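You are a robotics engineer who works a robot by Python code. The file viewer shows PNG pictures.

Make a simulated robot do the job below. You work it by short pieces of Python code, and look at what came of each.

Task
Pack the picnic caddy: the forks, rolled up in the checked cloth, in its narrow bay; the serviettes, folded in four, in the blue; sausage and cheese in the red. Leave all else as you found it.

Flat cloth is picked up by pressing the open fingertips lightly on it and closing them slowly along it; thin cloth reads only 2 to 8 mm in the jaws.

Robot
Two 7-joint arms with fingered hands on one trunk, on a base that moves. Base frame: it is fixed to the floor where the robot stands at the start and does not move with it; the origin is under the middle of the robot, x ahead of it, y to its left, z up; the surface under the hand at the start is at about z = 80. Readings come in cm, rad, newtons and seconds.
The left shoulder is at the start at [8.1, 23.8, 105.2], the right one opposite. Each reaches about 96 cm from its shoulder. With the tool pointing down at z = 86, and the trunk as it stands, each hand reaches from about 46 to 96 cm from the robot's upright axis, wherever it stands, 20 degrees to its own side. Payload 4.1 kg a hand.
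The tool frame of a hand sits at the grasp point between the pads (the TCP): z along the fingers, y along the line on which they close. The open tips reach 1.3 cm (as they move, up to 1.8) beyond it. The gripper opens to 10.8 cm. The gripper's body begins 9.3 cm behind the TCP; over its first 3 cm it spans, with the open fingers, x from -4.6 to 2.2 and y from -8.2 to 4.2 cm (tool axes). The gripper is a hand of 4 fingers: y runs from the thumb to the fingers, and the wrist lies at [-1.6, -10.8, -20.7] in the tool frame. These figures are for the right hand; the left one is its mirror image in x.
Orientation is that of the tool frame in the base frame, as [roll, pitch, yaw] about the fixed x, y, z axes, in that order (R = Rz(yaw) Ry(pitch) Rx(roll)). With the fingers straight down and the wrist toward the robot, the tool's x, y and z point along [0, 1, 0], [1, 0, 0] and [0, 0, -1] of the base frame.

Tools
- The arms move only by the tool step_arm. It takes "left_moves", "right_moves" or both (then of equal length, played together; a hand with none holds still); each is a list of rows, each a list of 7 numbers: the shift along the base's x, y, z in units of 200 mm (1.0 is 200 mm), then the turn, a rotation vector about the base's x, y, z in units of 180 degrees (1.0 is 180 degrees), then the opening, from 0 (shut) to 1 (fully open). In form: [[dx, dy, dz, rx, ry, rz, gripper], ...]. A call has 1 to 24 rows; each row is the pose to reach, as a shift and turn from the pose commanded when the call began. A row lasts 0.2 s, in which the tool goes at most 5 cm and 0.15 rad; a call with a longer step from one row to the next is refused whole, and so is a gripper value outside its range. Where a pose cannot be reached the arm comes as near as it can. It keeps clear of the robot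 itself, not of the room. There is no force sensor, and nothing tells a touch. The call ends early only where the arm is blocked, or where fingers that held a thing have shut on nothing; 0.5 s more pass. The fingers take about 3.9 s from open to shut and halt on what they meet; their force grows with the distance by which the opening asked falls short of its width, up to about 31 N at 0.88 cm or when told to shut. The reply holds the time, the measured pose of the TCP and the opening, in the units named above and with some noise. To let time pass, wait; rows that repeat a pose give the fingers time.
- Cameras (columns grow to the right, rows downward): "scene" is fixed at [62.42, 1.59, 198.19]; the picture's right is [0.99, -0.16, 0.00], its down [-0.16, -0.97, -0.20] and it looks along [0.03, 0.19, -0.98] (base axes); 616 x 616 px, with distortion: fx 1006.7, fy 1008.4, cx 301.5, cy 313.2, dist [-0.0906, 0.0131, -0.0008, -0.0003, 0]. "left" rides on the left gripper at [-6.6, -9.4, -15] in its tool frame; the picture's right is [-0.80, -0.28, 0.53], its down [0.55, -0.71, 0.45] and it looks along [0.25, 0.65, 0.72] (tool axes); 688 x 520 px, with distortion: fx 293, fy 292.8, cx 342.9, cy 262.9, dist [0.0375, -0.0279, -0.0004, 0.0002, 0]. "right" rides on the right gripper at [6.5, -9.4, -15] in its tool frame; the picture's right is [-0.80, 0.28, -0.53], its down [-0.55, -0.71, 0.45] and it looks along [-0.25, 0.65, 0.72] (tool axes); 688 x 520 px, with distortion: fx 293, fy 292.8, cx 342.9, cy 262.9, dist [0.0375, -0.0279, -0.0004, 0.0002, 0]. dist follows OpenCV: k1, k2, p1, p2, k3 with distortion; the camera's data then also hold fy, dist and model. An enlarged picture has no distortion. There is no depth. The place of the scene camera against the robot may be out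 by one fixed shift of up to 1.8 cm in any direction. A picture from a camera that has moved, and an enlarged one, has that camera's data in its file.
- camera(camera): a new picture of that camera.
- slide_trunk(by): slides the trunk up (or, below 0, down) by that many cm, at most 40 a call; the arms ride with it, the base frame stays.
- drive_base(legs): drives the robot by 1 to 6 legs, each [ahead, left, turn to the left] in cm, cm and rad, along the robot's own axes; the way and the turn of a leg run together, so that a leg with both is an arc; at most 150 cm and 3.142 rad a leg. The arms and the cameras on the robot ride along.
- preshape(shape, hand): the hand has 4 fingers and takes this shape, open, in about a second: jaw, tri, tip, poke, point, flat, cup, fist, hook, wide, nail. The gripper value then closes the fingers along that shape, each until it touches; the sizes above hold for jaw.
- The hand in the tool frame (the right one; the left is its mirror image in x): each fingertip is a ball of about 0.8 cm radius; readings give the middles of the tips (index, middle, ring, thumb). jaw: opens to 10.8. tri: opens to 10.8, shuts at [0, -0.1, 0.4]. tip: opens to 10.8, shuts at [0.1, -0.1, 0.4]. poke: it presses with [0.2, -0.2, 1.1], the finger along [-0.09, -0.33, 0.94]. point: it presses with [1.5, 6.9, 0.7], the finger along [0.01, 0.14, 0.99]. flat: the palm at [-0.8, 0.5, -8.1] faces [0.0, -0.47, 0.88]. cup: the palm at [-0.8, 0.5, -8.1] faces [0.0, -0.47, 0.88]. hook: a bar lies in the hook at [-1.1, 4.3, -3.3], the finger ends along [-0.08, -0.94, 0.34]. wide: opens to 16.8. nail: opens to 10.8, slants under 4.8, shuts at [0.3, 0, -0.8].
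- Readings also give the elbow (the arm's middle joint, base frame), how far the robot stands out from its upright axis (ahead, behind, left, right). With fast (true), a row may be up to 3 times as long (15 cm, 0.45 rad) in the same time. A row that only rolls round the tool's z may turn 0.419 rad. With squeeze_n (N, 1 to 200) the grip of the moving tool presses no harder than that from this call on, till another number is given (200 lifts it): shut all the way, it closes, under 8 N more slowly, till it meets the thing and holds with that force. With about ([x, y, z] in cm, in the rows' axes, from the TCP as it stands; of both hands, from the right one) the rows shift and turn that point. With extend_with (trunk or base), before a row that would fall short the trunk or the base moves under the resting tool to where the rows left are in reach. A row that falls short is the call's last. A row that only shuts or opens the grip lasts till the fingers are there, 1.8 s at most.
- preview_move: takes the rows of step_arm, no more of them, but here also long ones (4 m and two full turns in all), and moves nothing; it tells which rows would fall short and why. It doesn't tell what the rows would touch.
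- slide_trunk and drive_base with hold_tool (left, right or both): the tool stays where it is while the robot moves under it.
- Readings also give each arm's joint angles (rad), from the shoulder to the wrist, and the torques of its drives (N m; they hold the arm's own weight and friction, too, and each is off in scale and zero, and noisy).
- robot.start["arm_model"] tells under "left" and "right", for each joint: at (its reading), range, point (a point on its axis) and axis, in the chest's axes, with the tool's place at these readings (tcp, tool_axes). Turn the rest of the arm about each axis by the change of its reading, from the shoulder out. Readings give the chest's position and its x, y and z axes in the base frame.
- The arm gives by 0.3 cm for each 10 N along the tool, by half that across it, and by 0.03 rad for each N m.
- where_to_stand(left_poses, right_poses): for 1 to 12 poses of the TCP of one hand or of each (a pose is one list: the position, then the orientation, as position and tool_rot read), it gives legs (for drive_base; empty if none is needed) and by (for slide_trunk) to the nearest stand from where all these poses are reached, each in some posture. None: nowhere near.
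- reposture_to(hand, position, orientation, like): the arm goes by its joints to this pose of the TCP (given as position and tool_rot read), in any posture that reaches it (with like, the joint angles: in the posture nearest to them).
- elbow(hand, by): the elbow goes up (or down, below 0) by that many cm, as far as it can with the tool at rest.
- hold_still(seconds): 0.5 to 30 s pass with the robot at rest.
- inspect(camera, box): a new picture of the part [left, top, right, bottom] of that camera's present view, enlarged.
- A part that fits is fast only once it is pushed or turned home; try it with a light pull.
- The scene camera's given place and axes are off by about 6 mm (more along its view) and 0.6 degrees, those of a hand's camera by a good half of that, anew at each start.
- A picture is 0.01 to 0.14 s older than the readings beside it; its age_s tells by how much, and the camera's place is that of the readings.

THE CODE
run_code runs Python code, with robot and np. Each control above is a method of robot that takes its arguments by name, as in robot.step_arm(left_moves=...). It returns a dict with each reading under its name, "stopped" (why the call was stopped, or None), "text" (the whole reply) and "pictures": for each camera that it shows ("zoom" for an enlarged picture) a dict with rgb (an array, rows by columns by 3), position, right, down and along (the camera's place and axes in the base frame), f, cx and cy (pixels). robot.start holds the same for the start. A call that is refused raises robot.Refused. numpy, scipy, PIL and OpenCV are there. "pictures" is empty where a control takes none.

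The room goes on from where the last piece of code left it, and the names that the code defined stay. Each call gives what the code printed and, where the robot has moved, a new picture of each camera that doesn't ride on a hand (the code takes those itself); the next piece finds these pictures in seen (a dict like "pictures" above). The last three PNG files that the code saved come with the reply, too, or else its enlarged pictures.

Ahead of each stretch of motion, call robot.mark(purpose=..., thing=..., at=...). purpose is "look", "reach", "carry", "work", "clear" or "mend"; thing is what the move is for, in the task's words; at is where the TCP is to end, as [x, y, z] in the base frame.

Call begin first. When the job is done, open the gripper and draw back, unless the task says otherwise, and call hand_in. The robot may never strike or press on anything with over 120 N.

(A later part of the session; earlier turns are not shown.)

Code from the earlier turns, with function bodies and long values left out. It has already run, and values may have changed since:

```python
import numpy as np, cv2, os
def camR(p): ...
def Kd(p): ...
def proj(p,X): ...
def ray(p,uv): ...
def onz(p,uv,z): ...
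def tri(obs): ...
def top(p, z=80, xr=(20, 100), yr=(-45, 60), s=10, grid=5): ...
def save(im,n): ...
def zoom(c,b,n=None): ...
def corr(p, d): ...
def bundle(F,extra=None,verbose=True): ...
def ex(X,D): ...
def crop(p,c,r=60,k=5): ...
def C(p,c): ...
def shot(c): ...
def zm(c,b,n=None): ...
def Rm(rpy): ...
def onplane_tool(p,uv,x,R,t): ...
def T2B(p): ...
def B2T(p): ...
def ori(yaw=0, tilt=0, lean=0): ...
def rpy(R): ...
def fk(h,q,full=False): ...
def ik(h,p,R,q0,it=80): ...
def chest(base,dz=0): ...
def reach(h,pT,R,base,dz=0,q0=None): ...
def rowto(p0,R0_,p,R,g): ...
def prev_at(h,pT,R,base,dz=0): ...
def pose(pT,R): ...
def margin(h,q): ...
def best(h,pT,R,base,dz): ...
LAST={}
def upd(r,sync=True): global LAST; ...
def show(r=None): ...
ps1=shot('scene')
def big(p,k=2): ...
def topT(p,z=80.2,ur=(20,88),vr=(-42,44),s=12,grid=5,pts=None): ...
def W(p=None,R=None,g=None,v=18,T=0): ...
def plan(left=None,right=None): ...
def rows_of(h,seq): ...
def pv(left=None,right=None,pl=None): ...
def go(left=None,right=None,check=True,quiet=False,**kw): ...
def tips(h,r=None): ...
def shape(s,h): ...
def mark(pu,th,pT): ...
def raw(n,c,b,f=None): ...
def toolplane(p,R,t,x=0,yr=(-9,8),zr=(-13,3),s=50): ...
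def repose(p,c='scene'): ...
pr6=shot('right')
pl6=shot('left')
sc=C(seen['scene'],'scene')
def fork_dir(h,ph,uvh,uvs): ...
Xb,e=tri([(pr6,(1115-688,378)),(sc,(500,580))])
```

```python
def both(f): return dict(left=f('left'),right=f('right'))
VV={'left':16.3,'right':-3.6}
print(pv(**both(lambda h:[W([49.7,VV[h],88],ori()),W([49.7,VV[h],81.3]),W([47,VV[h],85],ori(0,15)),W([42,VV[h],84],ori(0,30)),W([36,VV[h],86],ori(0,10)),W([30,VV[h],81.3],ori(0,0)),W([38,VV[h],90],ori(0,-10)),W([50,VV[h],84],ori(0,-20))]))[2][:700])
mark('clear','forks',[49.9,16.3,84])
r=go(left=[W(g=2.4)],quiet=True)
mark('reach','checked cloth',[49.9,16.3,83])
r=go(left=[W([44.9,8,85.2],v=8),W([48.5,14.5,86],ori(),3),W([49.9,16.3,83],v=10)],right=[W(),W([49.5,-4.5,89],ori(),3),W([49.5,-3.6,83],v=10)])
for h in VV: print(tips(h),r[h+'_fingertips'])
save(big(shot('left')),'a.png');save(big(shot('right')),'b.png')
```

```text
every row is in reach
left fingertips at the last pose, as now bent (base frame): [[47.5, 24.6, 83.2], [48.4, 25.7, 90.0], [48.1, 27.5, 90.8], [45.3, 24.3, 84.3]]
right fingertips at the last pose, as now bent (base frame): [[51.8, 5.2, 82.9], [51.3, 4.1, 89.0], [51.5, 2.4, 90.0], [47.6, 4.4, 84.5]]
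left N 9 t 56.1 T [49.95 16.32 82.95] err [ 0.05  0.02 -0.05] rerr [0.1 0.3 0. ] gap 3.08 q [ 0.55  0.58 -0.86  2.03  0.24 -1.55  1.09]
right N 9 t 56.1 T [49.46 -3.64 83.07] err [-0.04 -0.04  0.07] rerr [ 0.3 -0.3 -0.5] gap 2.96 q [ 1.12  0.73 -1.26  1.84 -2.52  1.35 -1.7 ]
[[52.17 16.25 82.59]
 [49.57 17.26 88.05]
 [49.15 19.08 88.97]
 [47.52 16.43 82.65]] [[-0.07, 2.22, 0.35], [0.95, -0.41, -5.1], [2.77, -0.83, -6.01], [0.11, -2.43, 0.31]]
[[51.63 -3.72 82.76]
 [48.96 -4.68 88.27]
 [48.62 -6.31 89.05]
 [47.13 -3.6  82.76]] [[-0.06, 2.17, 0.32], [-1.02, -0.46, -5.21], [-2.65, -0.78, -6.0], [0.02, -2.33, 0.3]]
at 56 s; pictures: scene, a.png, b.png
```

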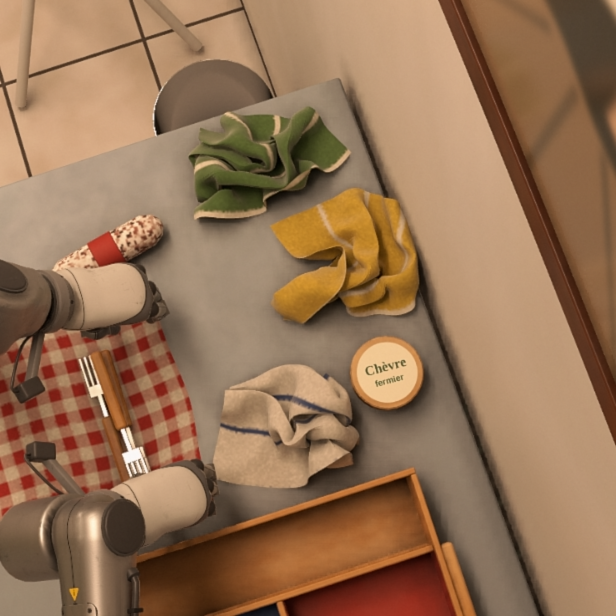

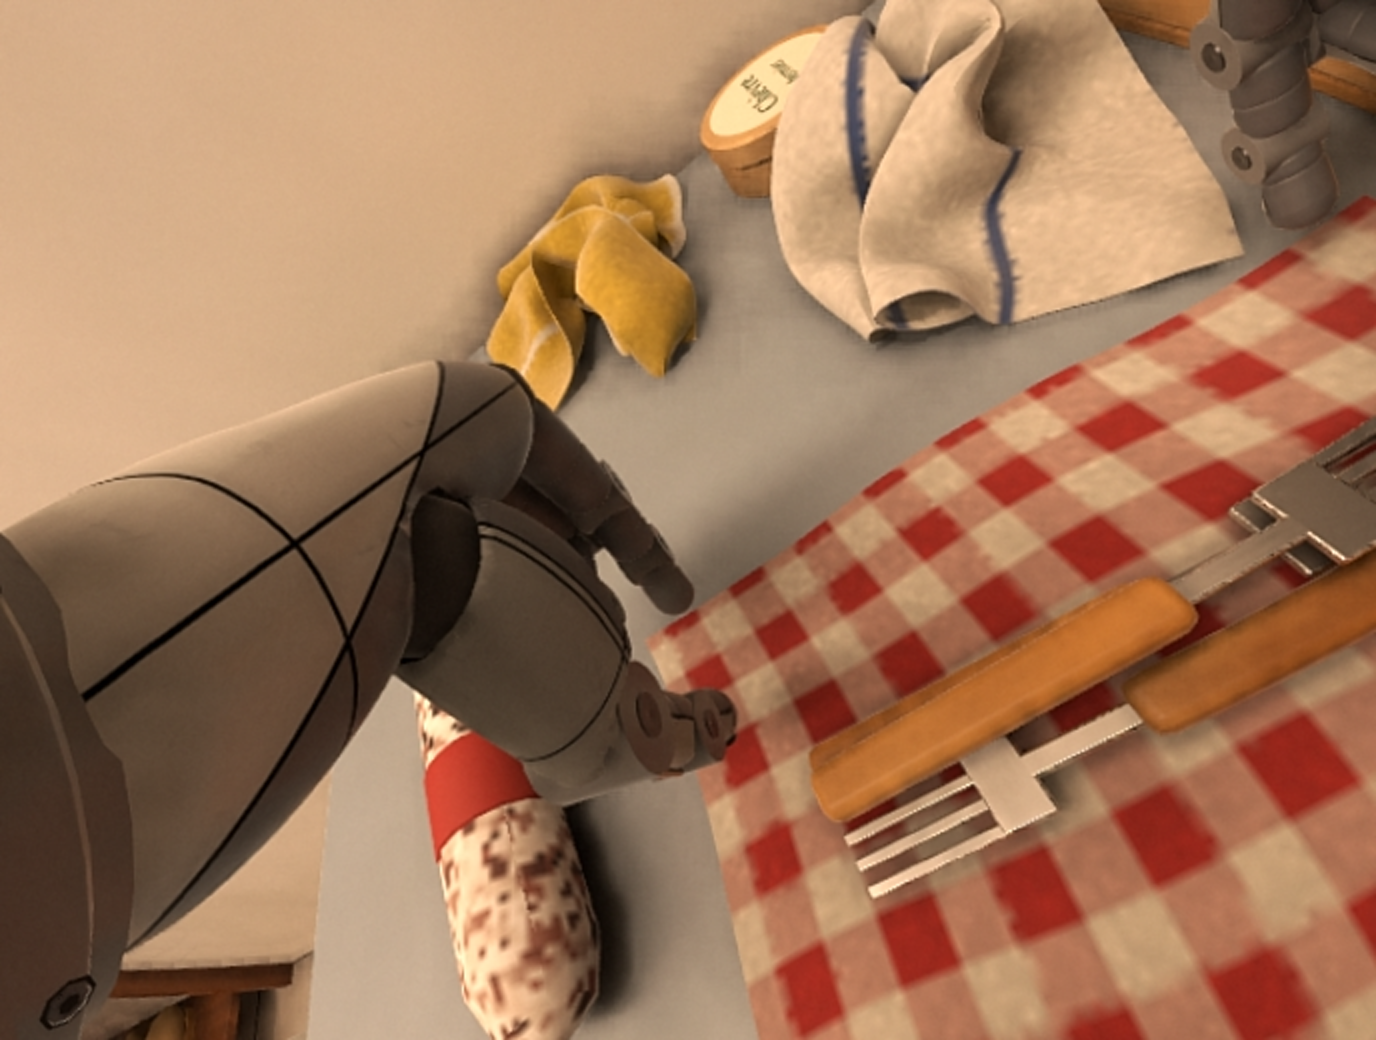

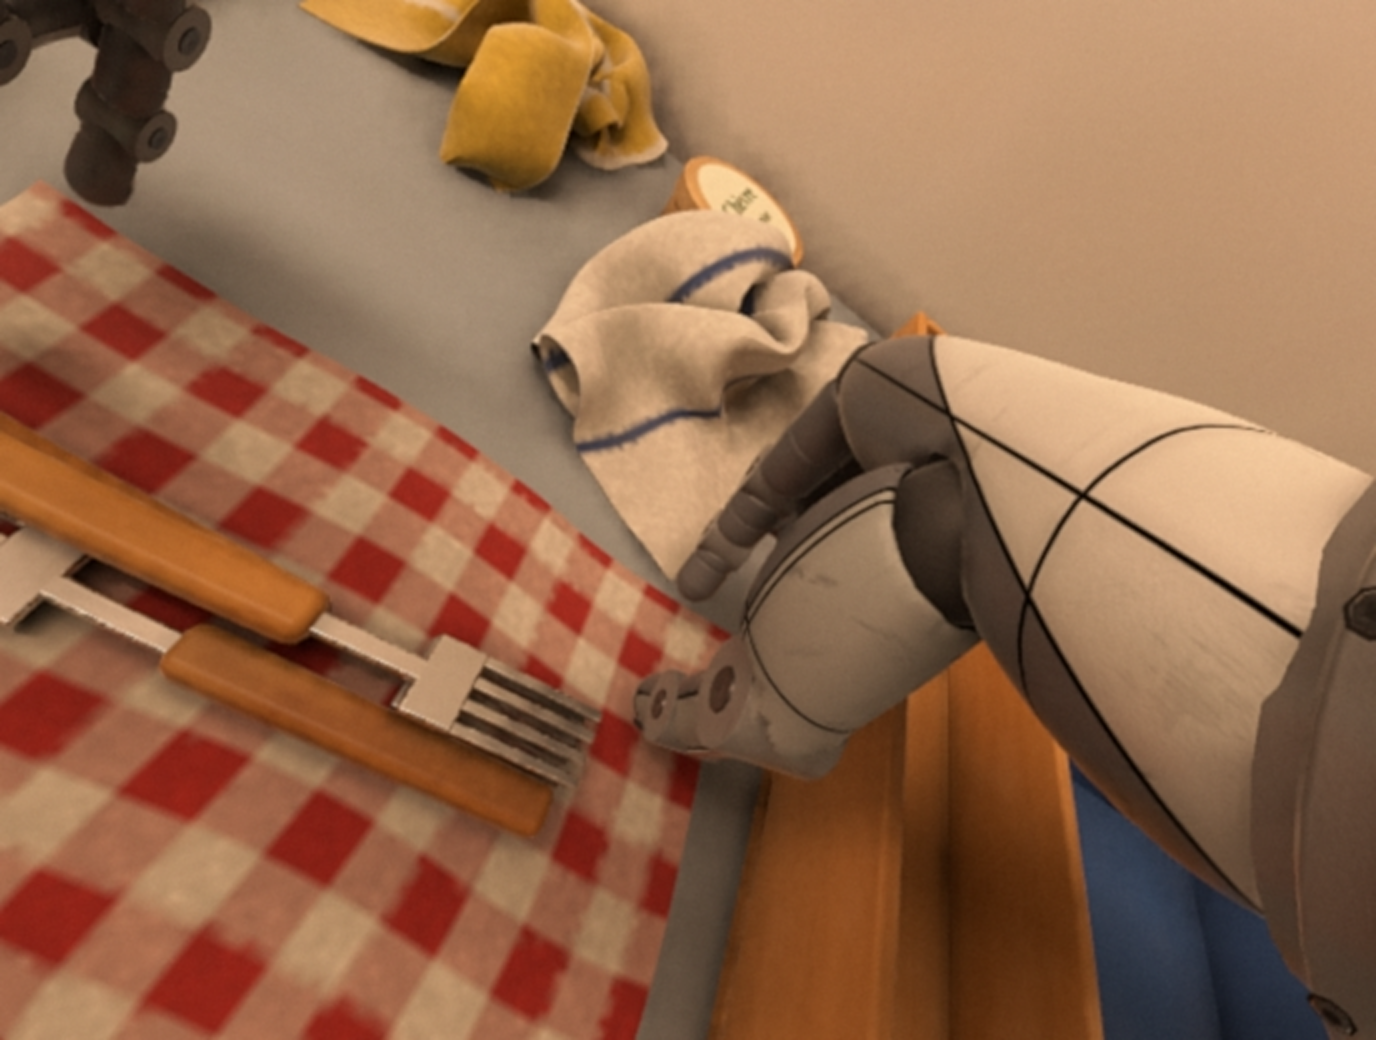

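```python
def tq(h,r=None): return np.array((r or LAST)[h+'_joint torques'])
t0={h:tq(h) for h in VV}
mark('reach','checked cloth',[49.9,16.3,81.3])
r=go(left=[W([49.9,16.3,81.35],v=3)],right=[W([49.55,-3.6,81.28],v=3)])
for h in VV: print(tips(h)[[0,3]],r[h+'_fingertips'],tq(h)-t0[h])
```

```text
left N 4 t 57.2 T [49.91 16.36 81.35] err [0.01 0.06 0.  ] rerr [0.1 0.4 0. ] gap 3.08 q [ 0.53  0.57 -0.87  2.    0.21 -1.51  1.09]
right N 4 t 57.2 T [49.52 -3.7  81.33] err [-0.03 -0.1   0.05] rerr [ 0.3 -0.3 -0.5] gap 2.96 q [ 1.1   0.71 -1.28  1.82 -2.55  1.33 -1.7 ]
[[52.12 16.29 80.99]
 [47.48 16.47 81.06]] [[-0.07, 2.22, 0.35], [0.95, -0.41, -5.1], [2.77, -0.83, -6.01], [0.11, -2.43, 0.31]] [-0.83  0.12 -0.11  0.33 -0.06  0.09  0.08]
[[51.69 -3.78 81.02]
 [47.19 -3.66 81.02]] [[-0.06, 2.17, 0.32], [-1.02, -0.46, -5.21], [-2.65, -0.78, -6.0], [0.02, -2.33, 0.3]] [-0.61 -0.33  0.26  0.88 -0.12 -0.13 -0.05]
at 57 s; pictures: scene
```

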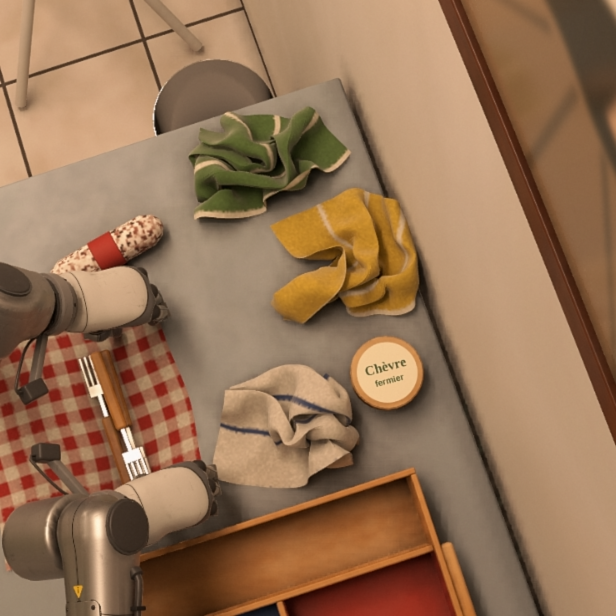

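```python
a=shot('left');b=shot('right');sc=shot('scene')
def ncc(i,j):
    i=i.astype(float)[...,1];j=j.astype(float)[...,1];i=i-cv2.GaussianBlur(i,(0,0),25);j=j-cv2.GaussianBlur(j,(0,0),25)
    return (i*j).sum()/np.sqrt((i*i).sum()*(j*j).sum())
for ur,vr in [((48,52),(3,10)),((48,52.3),(8,13)),((48,52),(0,5))]:
    zs=np.arange(79.6,80.9,.05);c=[ncc(topT(a,z,ur,vr,20,0),topT(b,z,ur,vr,20,0)) for z in zs];print(zs[np.argmax(c)],max(c))
za=zm('left',[290,250,430,400],'a.png');zb=zm('right',[270,250,410,400],'b.png')
for h,p in (('left',za),('right',zb)): print(proj(p,T2B(tips(h)[[0,3]])))
```

```text
80.39999999999995 0.8900599092012059
80.59999999999994 0.9197399648729631
80.24999999999996 0.8657705562178649
[[269.69 165.21]
 [335.95 386.51]]
[[373.46 159.71]
 [296.94 363.35]]
at 57 s; pictures: a.png, b.png
```

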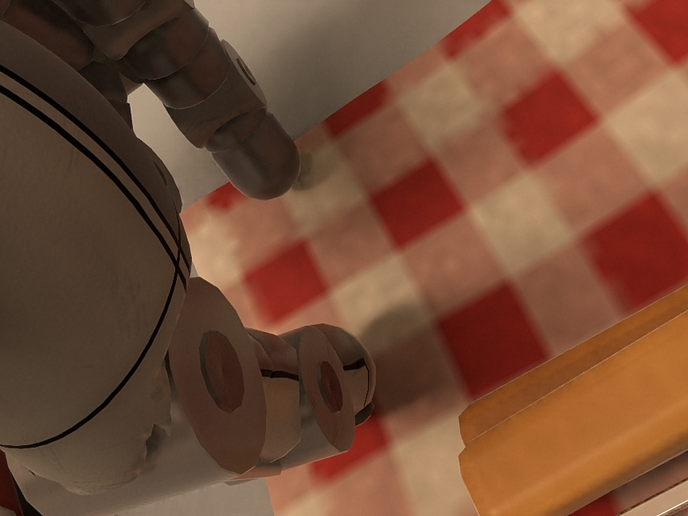

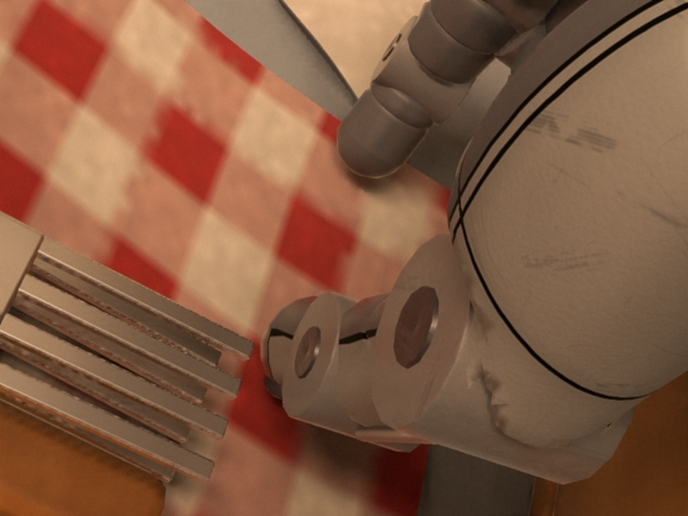

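```python
t0={h:tq(h) for h in VV}
r=go(left=[W([49.9,16.3,81.1],v=2)],right=[W([49.55,-3.6,81.03],v=2)])
for h in VV: print(tips(h)[[0,3]],r[h+'_fingertips'],tq(h)-t0[h])
```

```text
left N 2 t 58.1 T [49.89 16.32 81.26] err [-0.01  0.02  0.16] rerr [-0.   0.1  0. ] gap 3.12 q [ 0.53  0.57 -0.87  2.    0.21 -1.5   1.09]
right N 2 t 58.1 T [49.52 -3.67 81.28] err [-0.03 -0.07  0.25] rerr [ 0.3 -0.4 -0.5] gap 3.14 q [ 1.1   0.71 -1.28  1.81 -2.55  1.33 -1.7 ]
[[52.11 16.25 80.91]
 [47.46 16.43 80.95]] [[-0.07, 2.22, 0.35], [0.95, -0.41, -5.1], [2.77, -0.83, -6.01], [0.11, -2.43, 0.31]] [-1.95  0.78 -0.58 -0.88  0.45 -0.25 -0.11]
[[51.69 -3.75 80.97]
 [47.19 -3.63 80.96]] [[-0.06, 2.17, 0.32], [-1.02, -0.46, -5.21], [-2.65, -0.78, -6.0], [0.02, -2.33, 0.3]] [-1.89 -1.31 -2.23 -0.9   0.44 -0.06 -0.11]
at 58 s; pictures: scene
```

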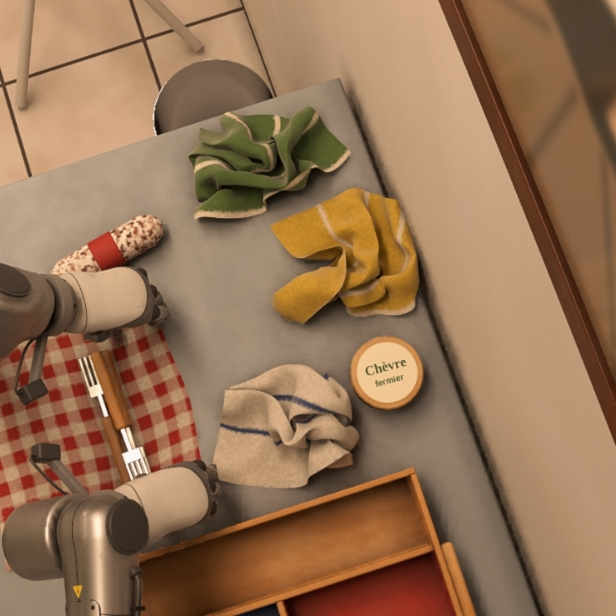

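```python
r=go(left=[W([48.8,16.3,81.13],g=0.3,T=2.4),W(g=0,T=0.6)],right=[W([48.45,-3.6,81.08],g=0.3,T=2.4),W(g=0,T=0.6)],squeeze_n=200)
for h in VV: print(tips(h)[[0,3]],r[h+'_fingertips'],tq(h)-t0[h])
za=zm('left',[270,210,500,400],'a.png');zb=zm('right',[200,210,430,400],'b.png')
```

```text
left N 16 t 62.6 T [48.78 16.31 81.19] err [-0.02  0.01  0.06] rerr [-0.   0.3  0. ] gap 0.25 q [ 0.51  0.57 -0.88  2.02  0.2  -1.52  1.1 ]
right N 16 t 62.6 T [48.43 -3.66 81.19] err [-0.02 -0.06  0.11] rerr [ 0.2 -0.4 -0.5] gap 0.42 q [ 1.09  0.72 -1.28  1.85 -2.56  1.35 -1.68]
[[49.5  16.14 80.72]
 [48.18 16.21 80.97]] [[-0.17, 0.72, 0.47], [0.91, -0.29, -6.37], [2.72, -0.38, -7.05], [-0.1, -0.6, 0.22]] [-1.74  0.18 -1.19 -0.87  0.34 -0.41 -0.14]
[[49.17 -3.46 80.89]
 [47.87 -3.55 81.04]] [[0.2, 0.73, 0.31], [-0.92, -0.34, -6.31], [-2.78, -0.4, -7.06], [0.1, -0.57, 0.15]] [-1.99  0.07 -2.13 -0.91 -0.32  0.33 -0.04]
at 63 s; pictures: scene, a.png, b.png
```

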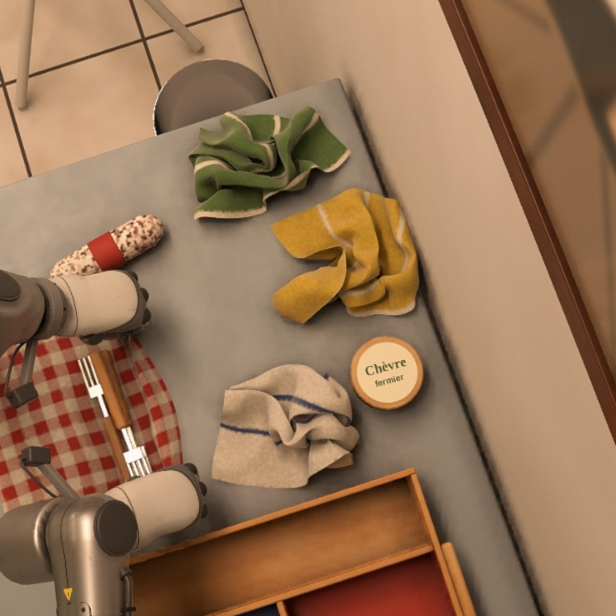

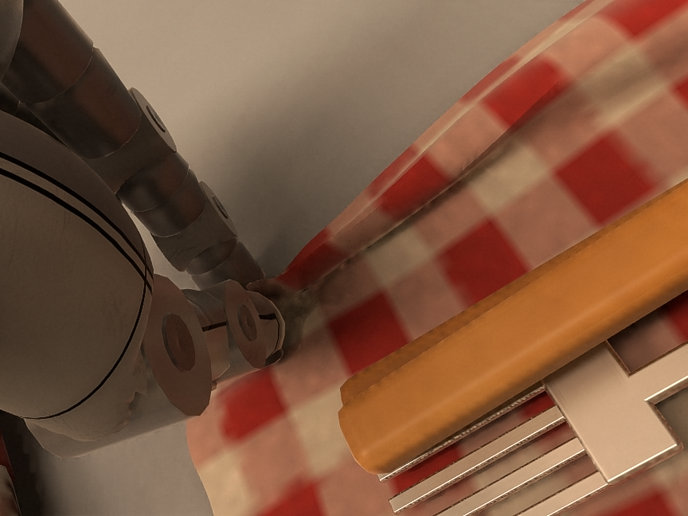

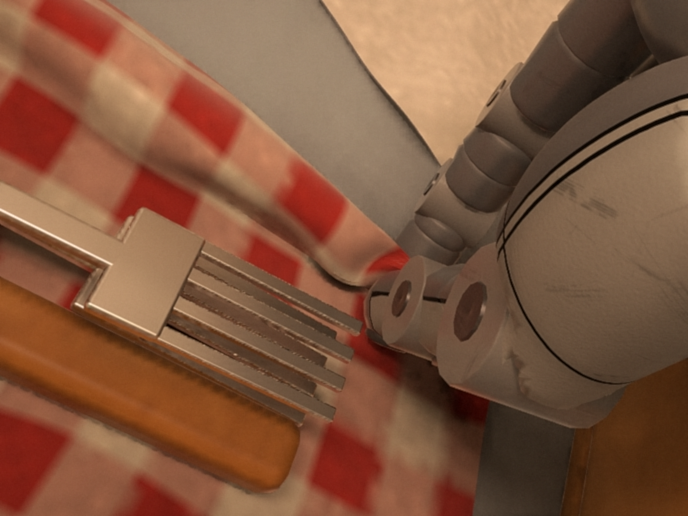

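```python
mark('work','checked cloth',[44.5,16.3,84.8])
r=go(left=[W([48.0,16.4,83.2],ori(0,5),v=5),W([46.5,16.5,84.6],ori(0,15),v=5),W([44.5,16.5,85],ori(0,22),v=5)],right=[W([47.7,-3.7,83.2],ori(0,5),v=5),W([46.3,-3.8,84.6],ori(0,15),v=5),W([44.4,-3.8,85],ori(0,22),v=5)])
save(big(shot('left')),'a.png');save(big(shot('right')),'b.png');zm('scene',[0,300,240,540],'c.png');
```

```text
left N 8 t 65.4 T [44.47 16.55 85.  ] err [-0.03  0.05  0.  ] rerr [0.4 0.5 0.2] gap 0.17 q [ 0.34  0.62 -1.    2.21 -0.34 -1.42  1.22]
right N 8 t 65.4 T [44.37 -3.86 85.09] err [-0.03 -0.06  0.09] rerr [ 0.1 -0.4 -0.1] gap 0.3 q [ 1.48  0.6  -1.85  2.17 -2.86  1.62 -0.96]
at 66 s; pictures: scene, a.png, b.png, c.png
```

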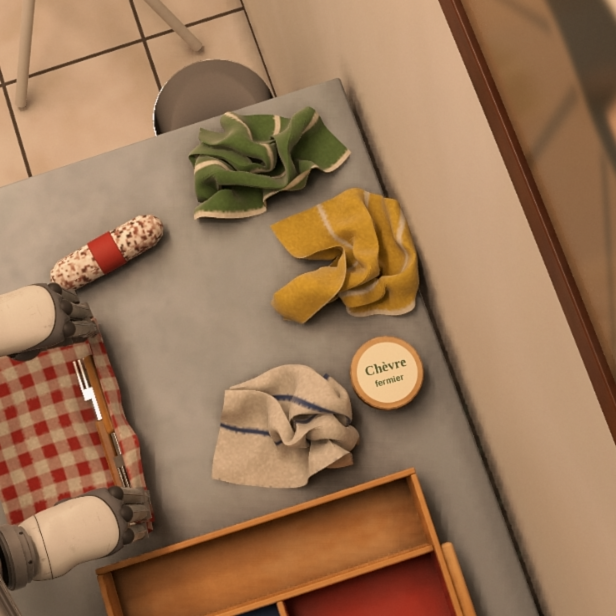

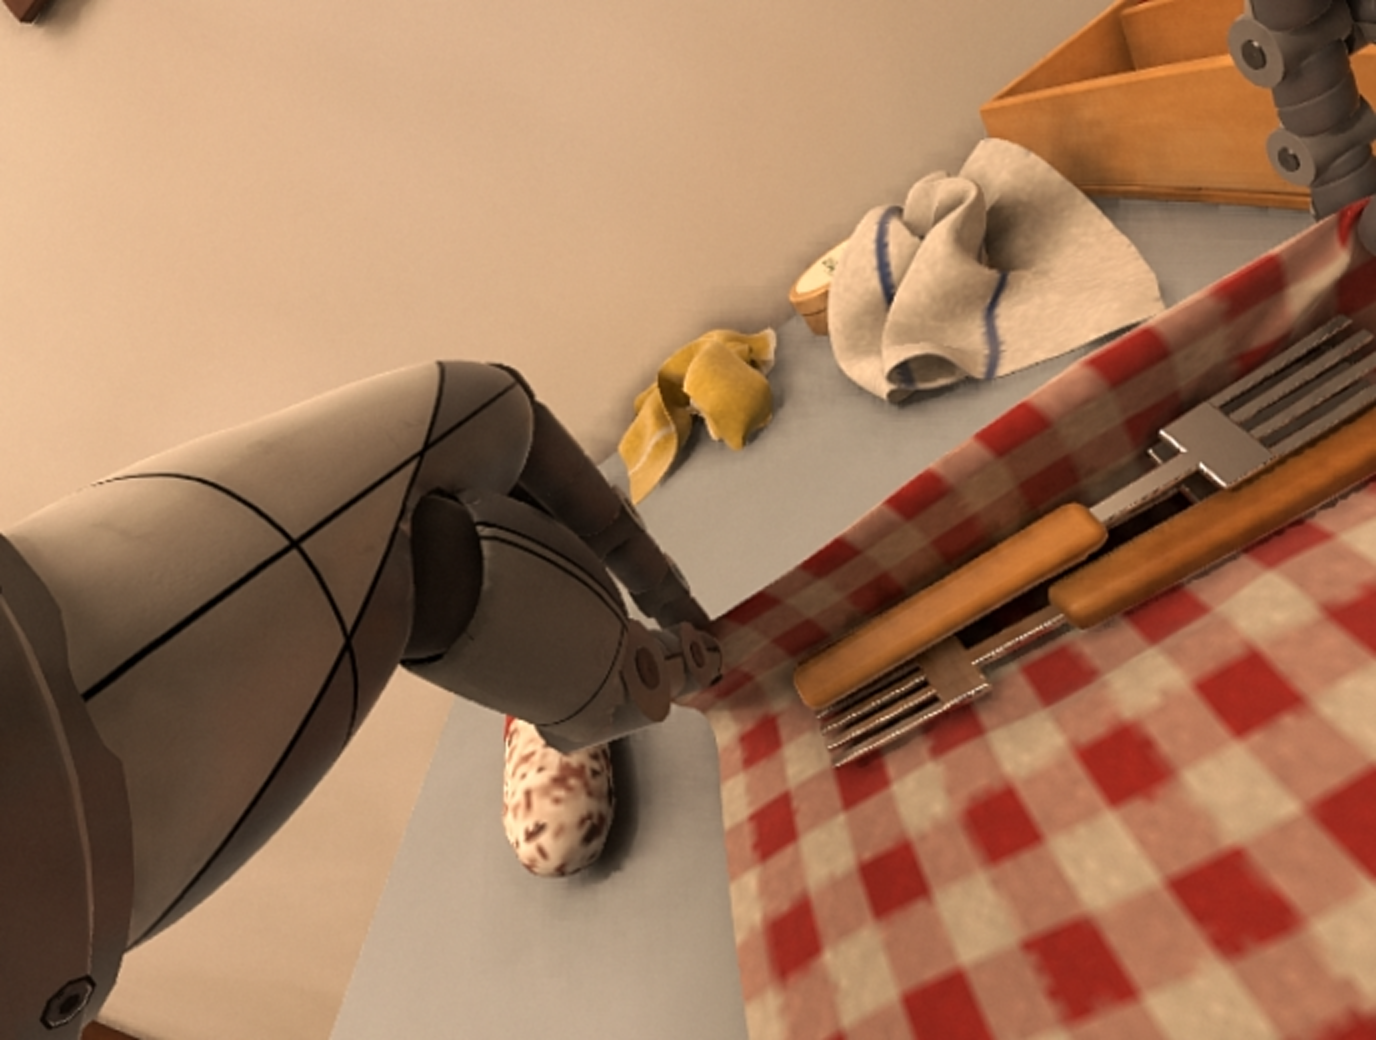

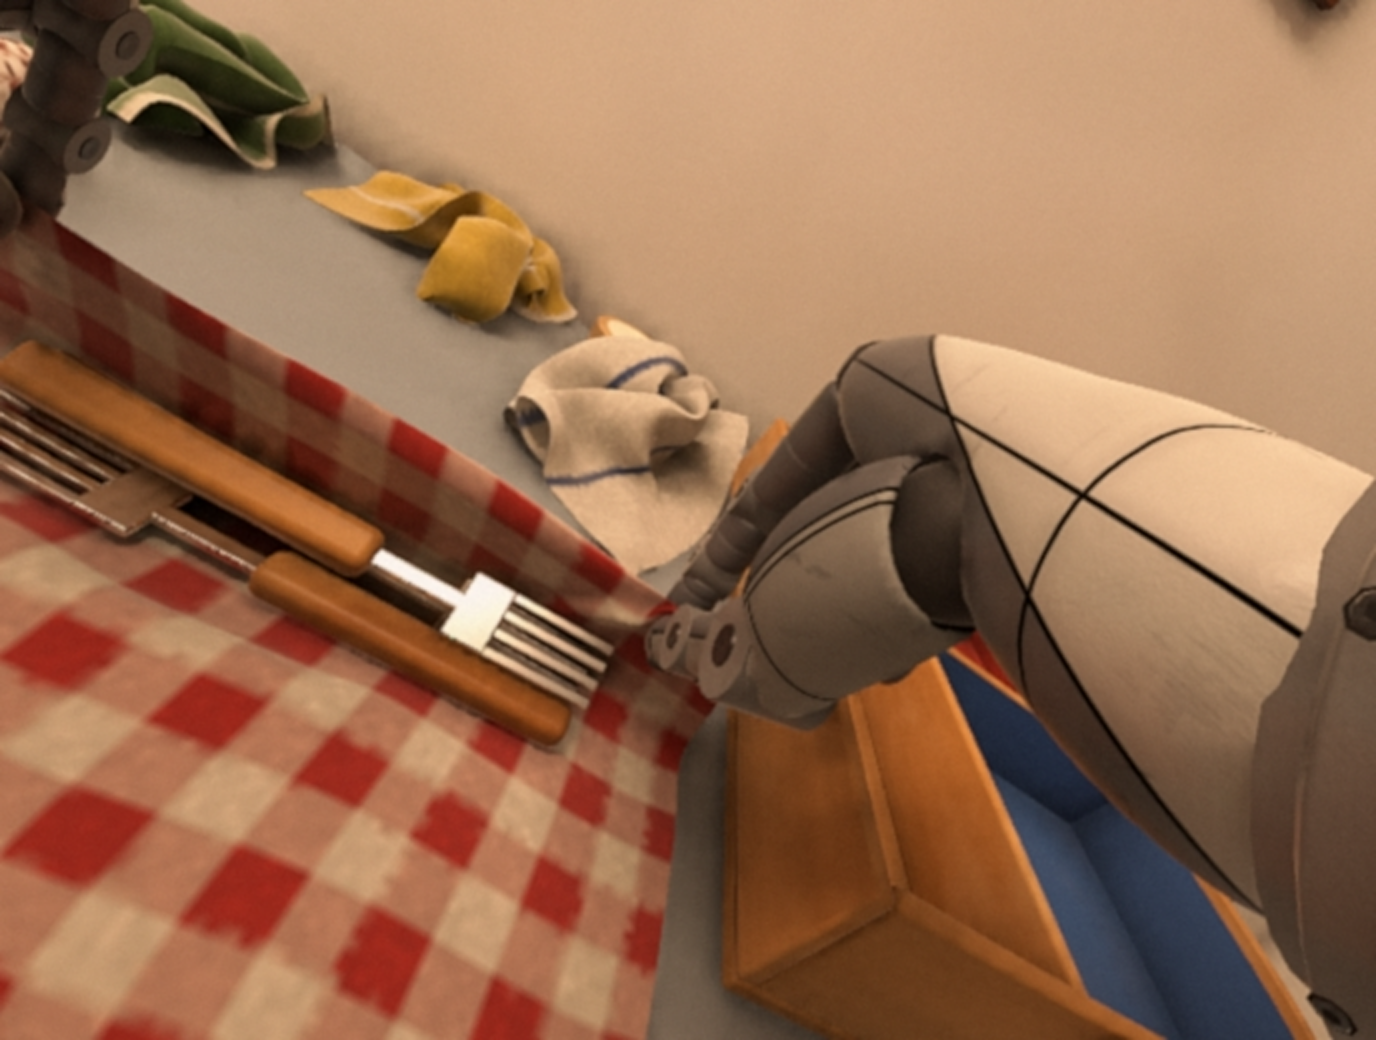

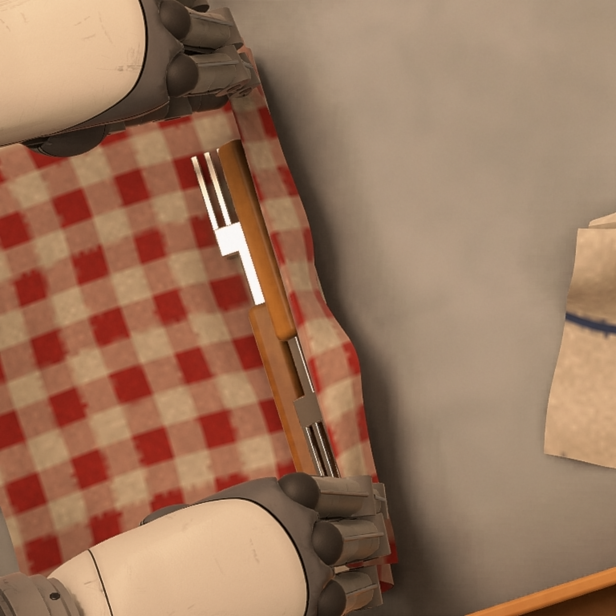

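```python
sc=shot('scene');a=shot('left');b=shot('right')
save(np.hstack([topT(repose(ps1),z=80.25,ur=(24,56),vr=(-10,23),s=20),topT(sc,z=80.25,ur=(24,56),vr=(-10,23),s=20)]),'a.png')
save(np.hstack([topT(a,z=80.25,ur=(24,56),vr=(-10,23),s=20),topT(b,z=80.25,ur=(24,56),vr=(-10,23),s=20)]),'b.png')
for tl in (20,30):
    print(pv(**both(lambda h:[W([42,VV[h],84.6],ori(0,tl)),W([39.5,VV[h],83.3]),W([35,VV[h],86],ori(0,10))]))[2][:300])
```

```text
every row is in reach
left fingertips at the last pose, as now bent (base frame): [[32.6, 21.9, 85.7], [30.3, 22.6, 92.2], [29.8, 24.4, 92.9], [31.3, 21.7, 85.7]]
right fingertips at the last pose, as now bent (base frame): [[35.9, 2.7, 85.8], [33.8, 1.2, 92.3], [33.9, -0.7, 92.9], [34.6, 2.4, 85.8]
every row is in reach
left fingertips at the last pose, as now bent (base frame): [[32.6, 21.9, 85.7], [30.3, 22.6, 92.2], [29.8, 24.4, 92.9], [31.3, 21.7, 85.7]]
right fingertips at the last pose, as now bent (base frame): [[35.9, 2.7, 85.8], [33.8, 1.2, 92.3], [33.9, -0.7, 92.9], [34.6, 2.4, 85.8]
at 66 s; pictures: scene, a.png, b.png
```

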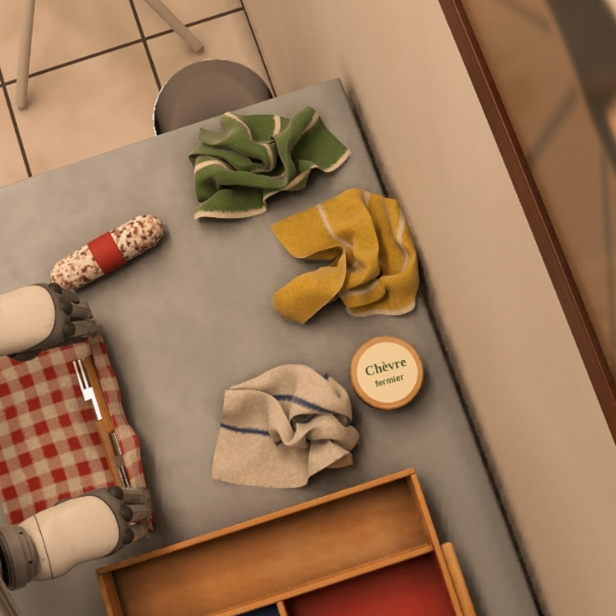

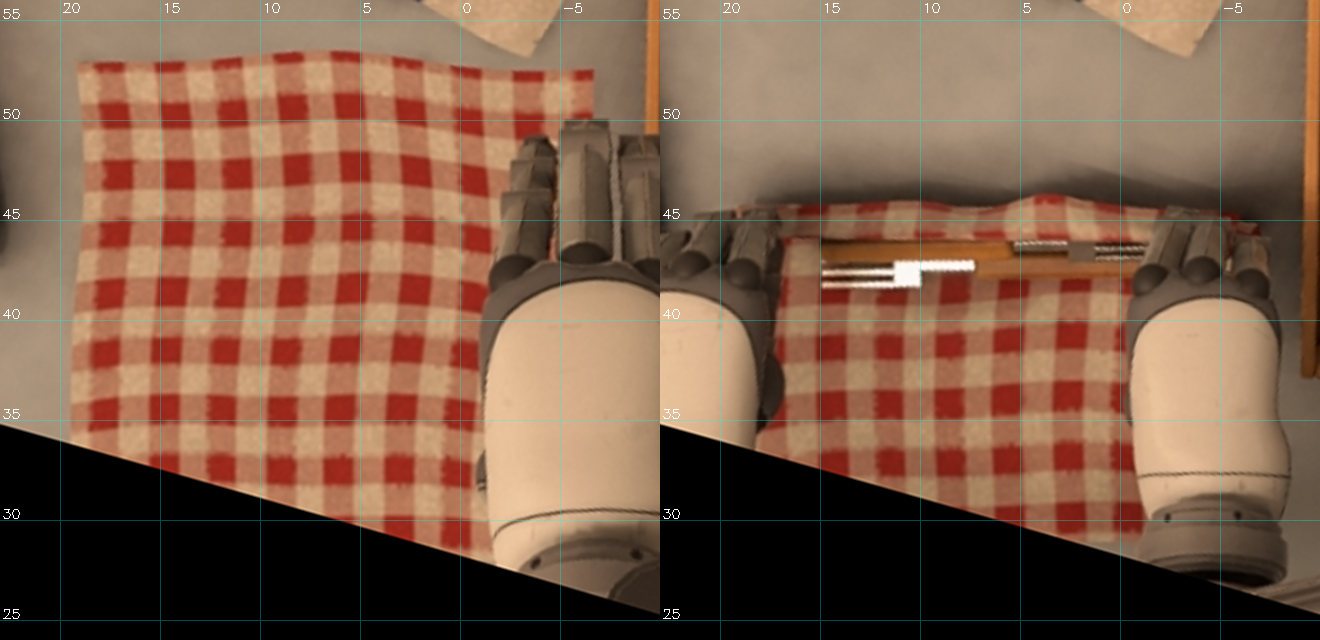

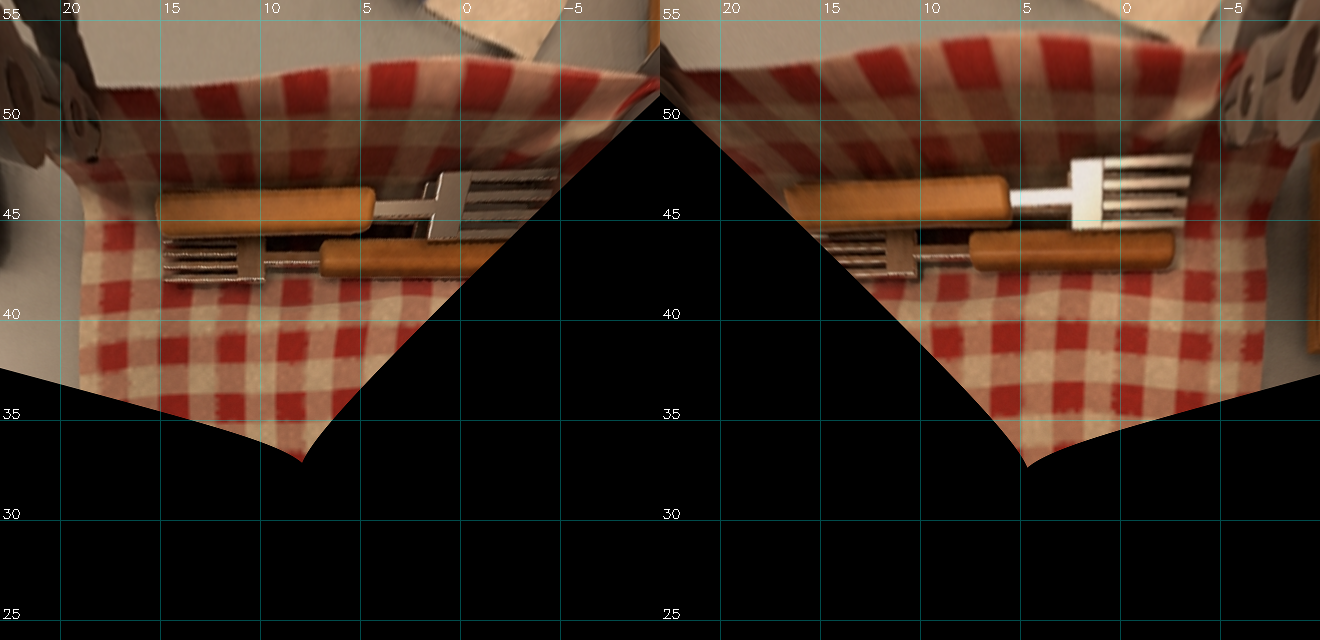

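```python
mark('work','checked cloth',[39.8,16.5,82.7])
r=go(left=[W([42,16.6,84.5],ori(0,25),v=5),W([39.8,16.6,82.7],ori(0,25),v=5)],right=[W([42,-3.9,84.5],ori(0,25),v=5),W([39.8,-3.9,82.7],ori(0,25),v=5)])
save(big(shot('left')),'a.png');save(big(shot('right')),'b.png');zm('scene',[0,300,240,540],'c.png');
```

```text
left N 7 t 67.5 T [39.77 16.68 82.73] err [-0.03  0.08  0.03] rerr [0.2 0.6 0.1] gap 0.17 q [ 0.21  0.64 -1.06  2.24 -0.53 -1.38  1.28]
right N 7 t 67.5 T [39.76 -3.9  82.79] err [-0.04 -0.    0.09] rerr [-0.  -0.4 -0.4] gap 0.3 q [ 1.55  0.4  -2.06  2.21 -2.85  1.78 -0.67]
at 69 s; pictures: scene, a.png, b.png, c.png
```

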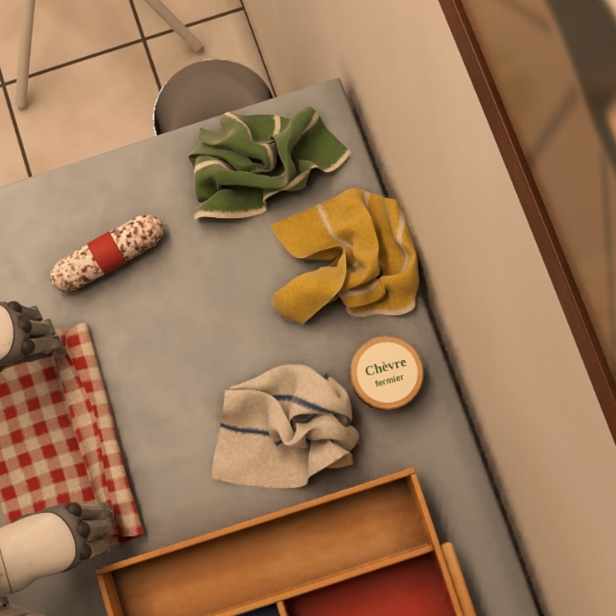

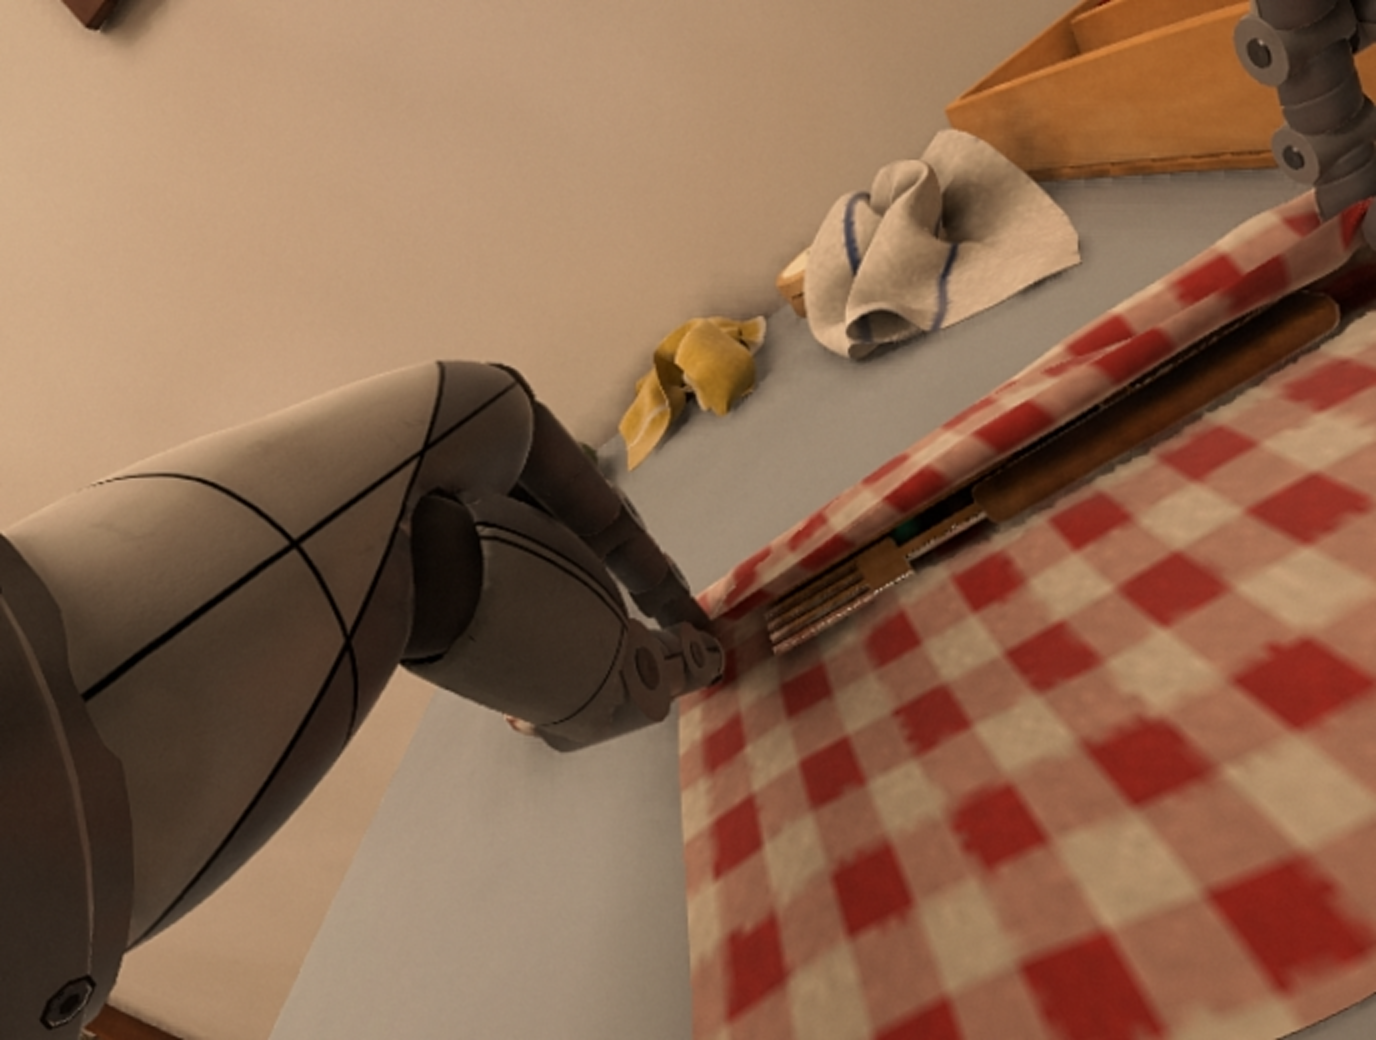

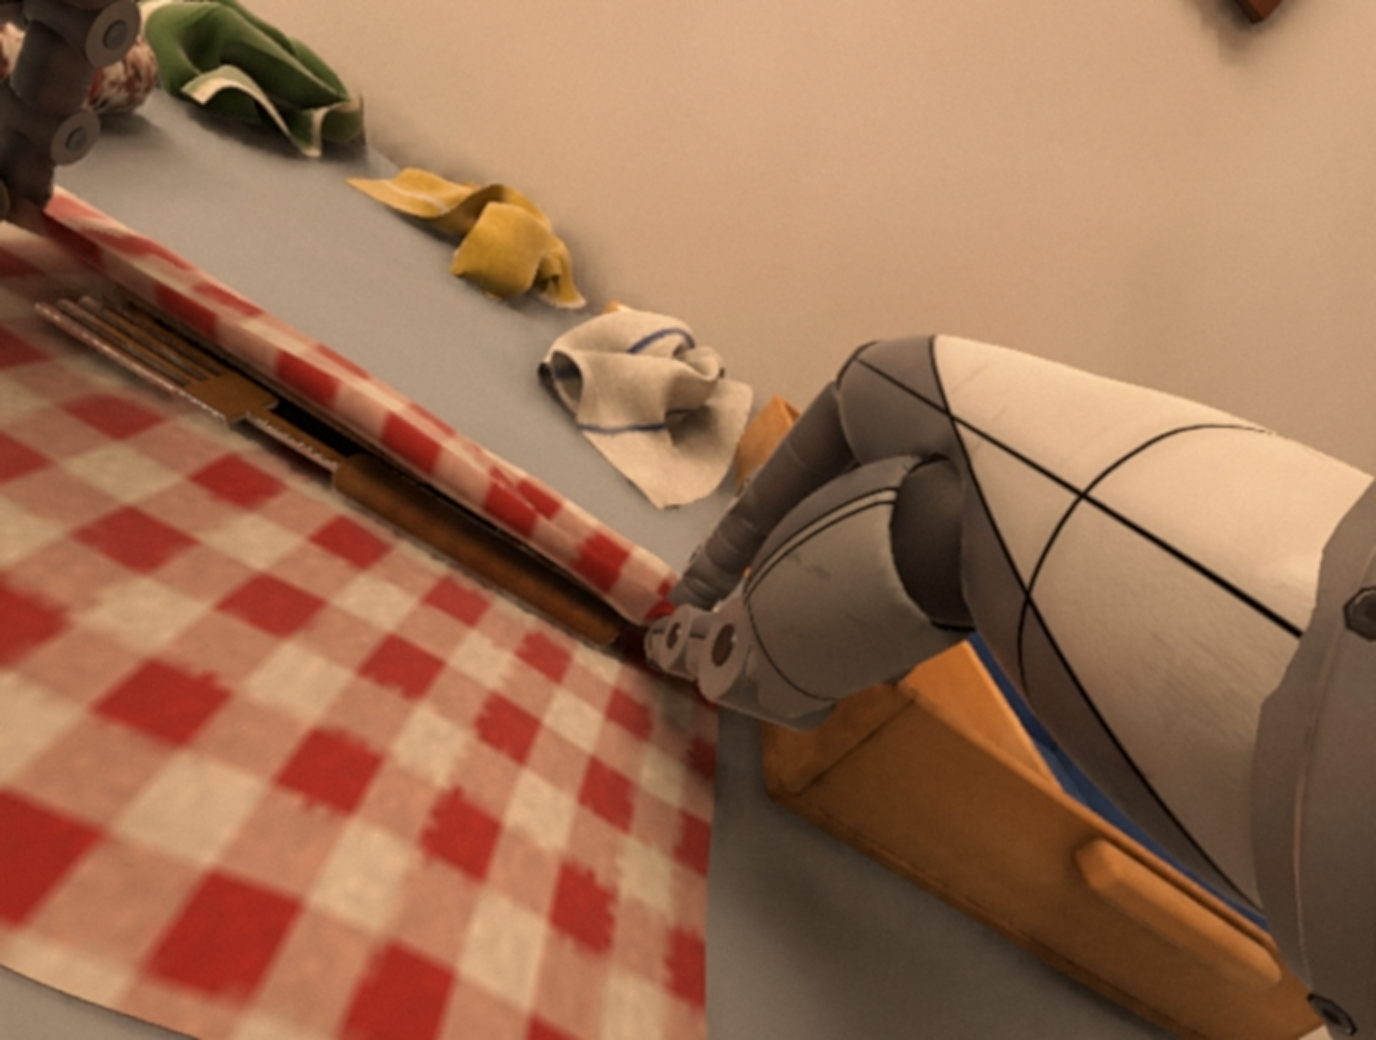

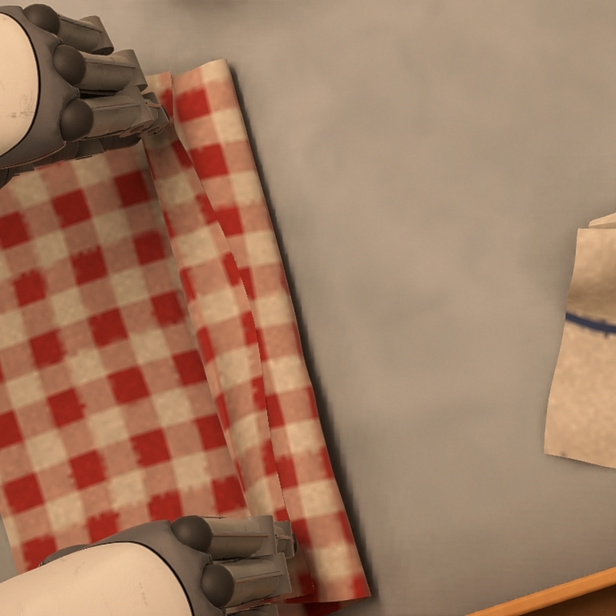

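```python
mark('clear','checked cloth',[35,16.6,86])
r=go(left=[W(g=2.2,T=1)],right=[W(g=2.2,T=1)],quiet=True)
zm('scene',[0,300,240,540],'a.png')
r=go(left=[W([37.5,16.6,84],ori(0,20),2.6,v=6),W([33,16.5,86],ori(0,5),3,v=8)],right=[W([37.5,-3.9,84],ori(0,20),2.6,v=6),W([33,-3.6,86],ori(0,5),3,v=8)])
save(np.hstack([shot('left')['rgb'],shot('right')['rgb']]),'b.png');zm('scene',[0,300,240,540],'c.png');
```

```text
left N 7 t 74.4 T [32.99 16.54 85.98] err [-0.01  0.04 -0.02] rerr [-0.   0.3  0. ] gap 2.94 q [ 0.27  0.58 -1.    2.5  -0.14 -1.81  1.13]
right N 7 t 74.4 T [33.05 -3.68 85.92] err [ 0.05 -0.08 -0.08] rerr [ 0.1 -0.6 -0.4] gap 3.06 q [ 1.69  0.49 -1.96  2.33 -2.49  1.52 -0.7 ]
at 74 s; pictures: scene, a.png, b.png, c.png
```

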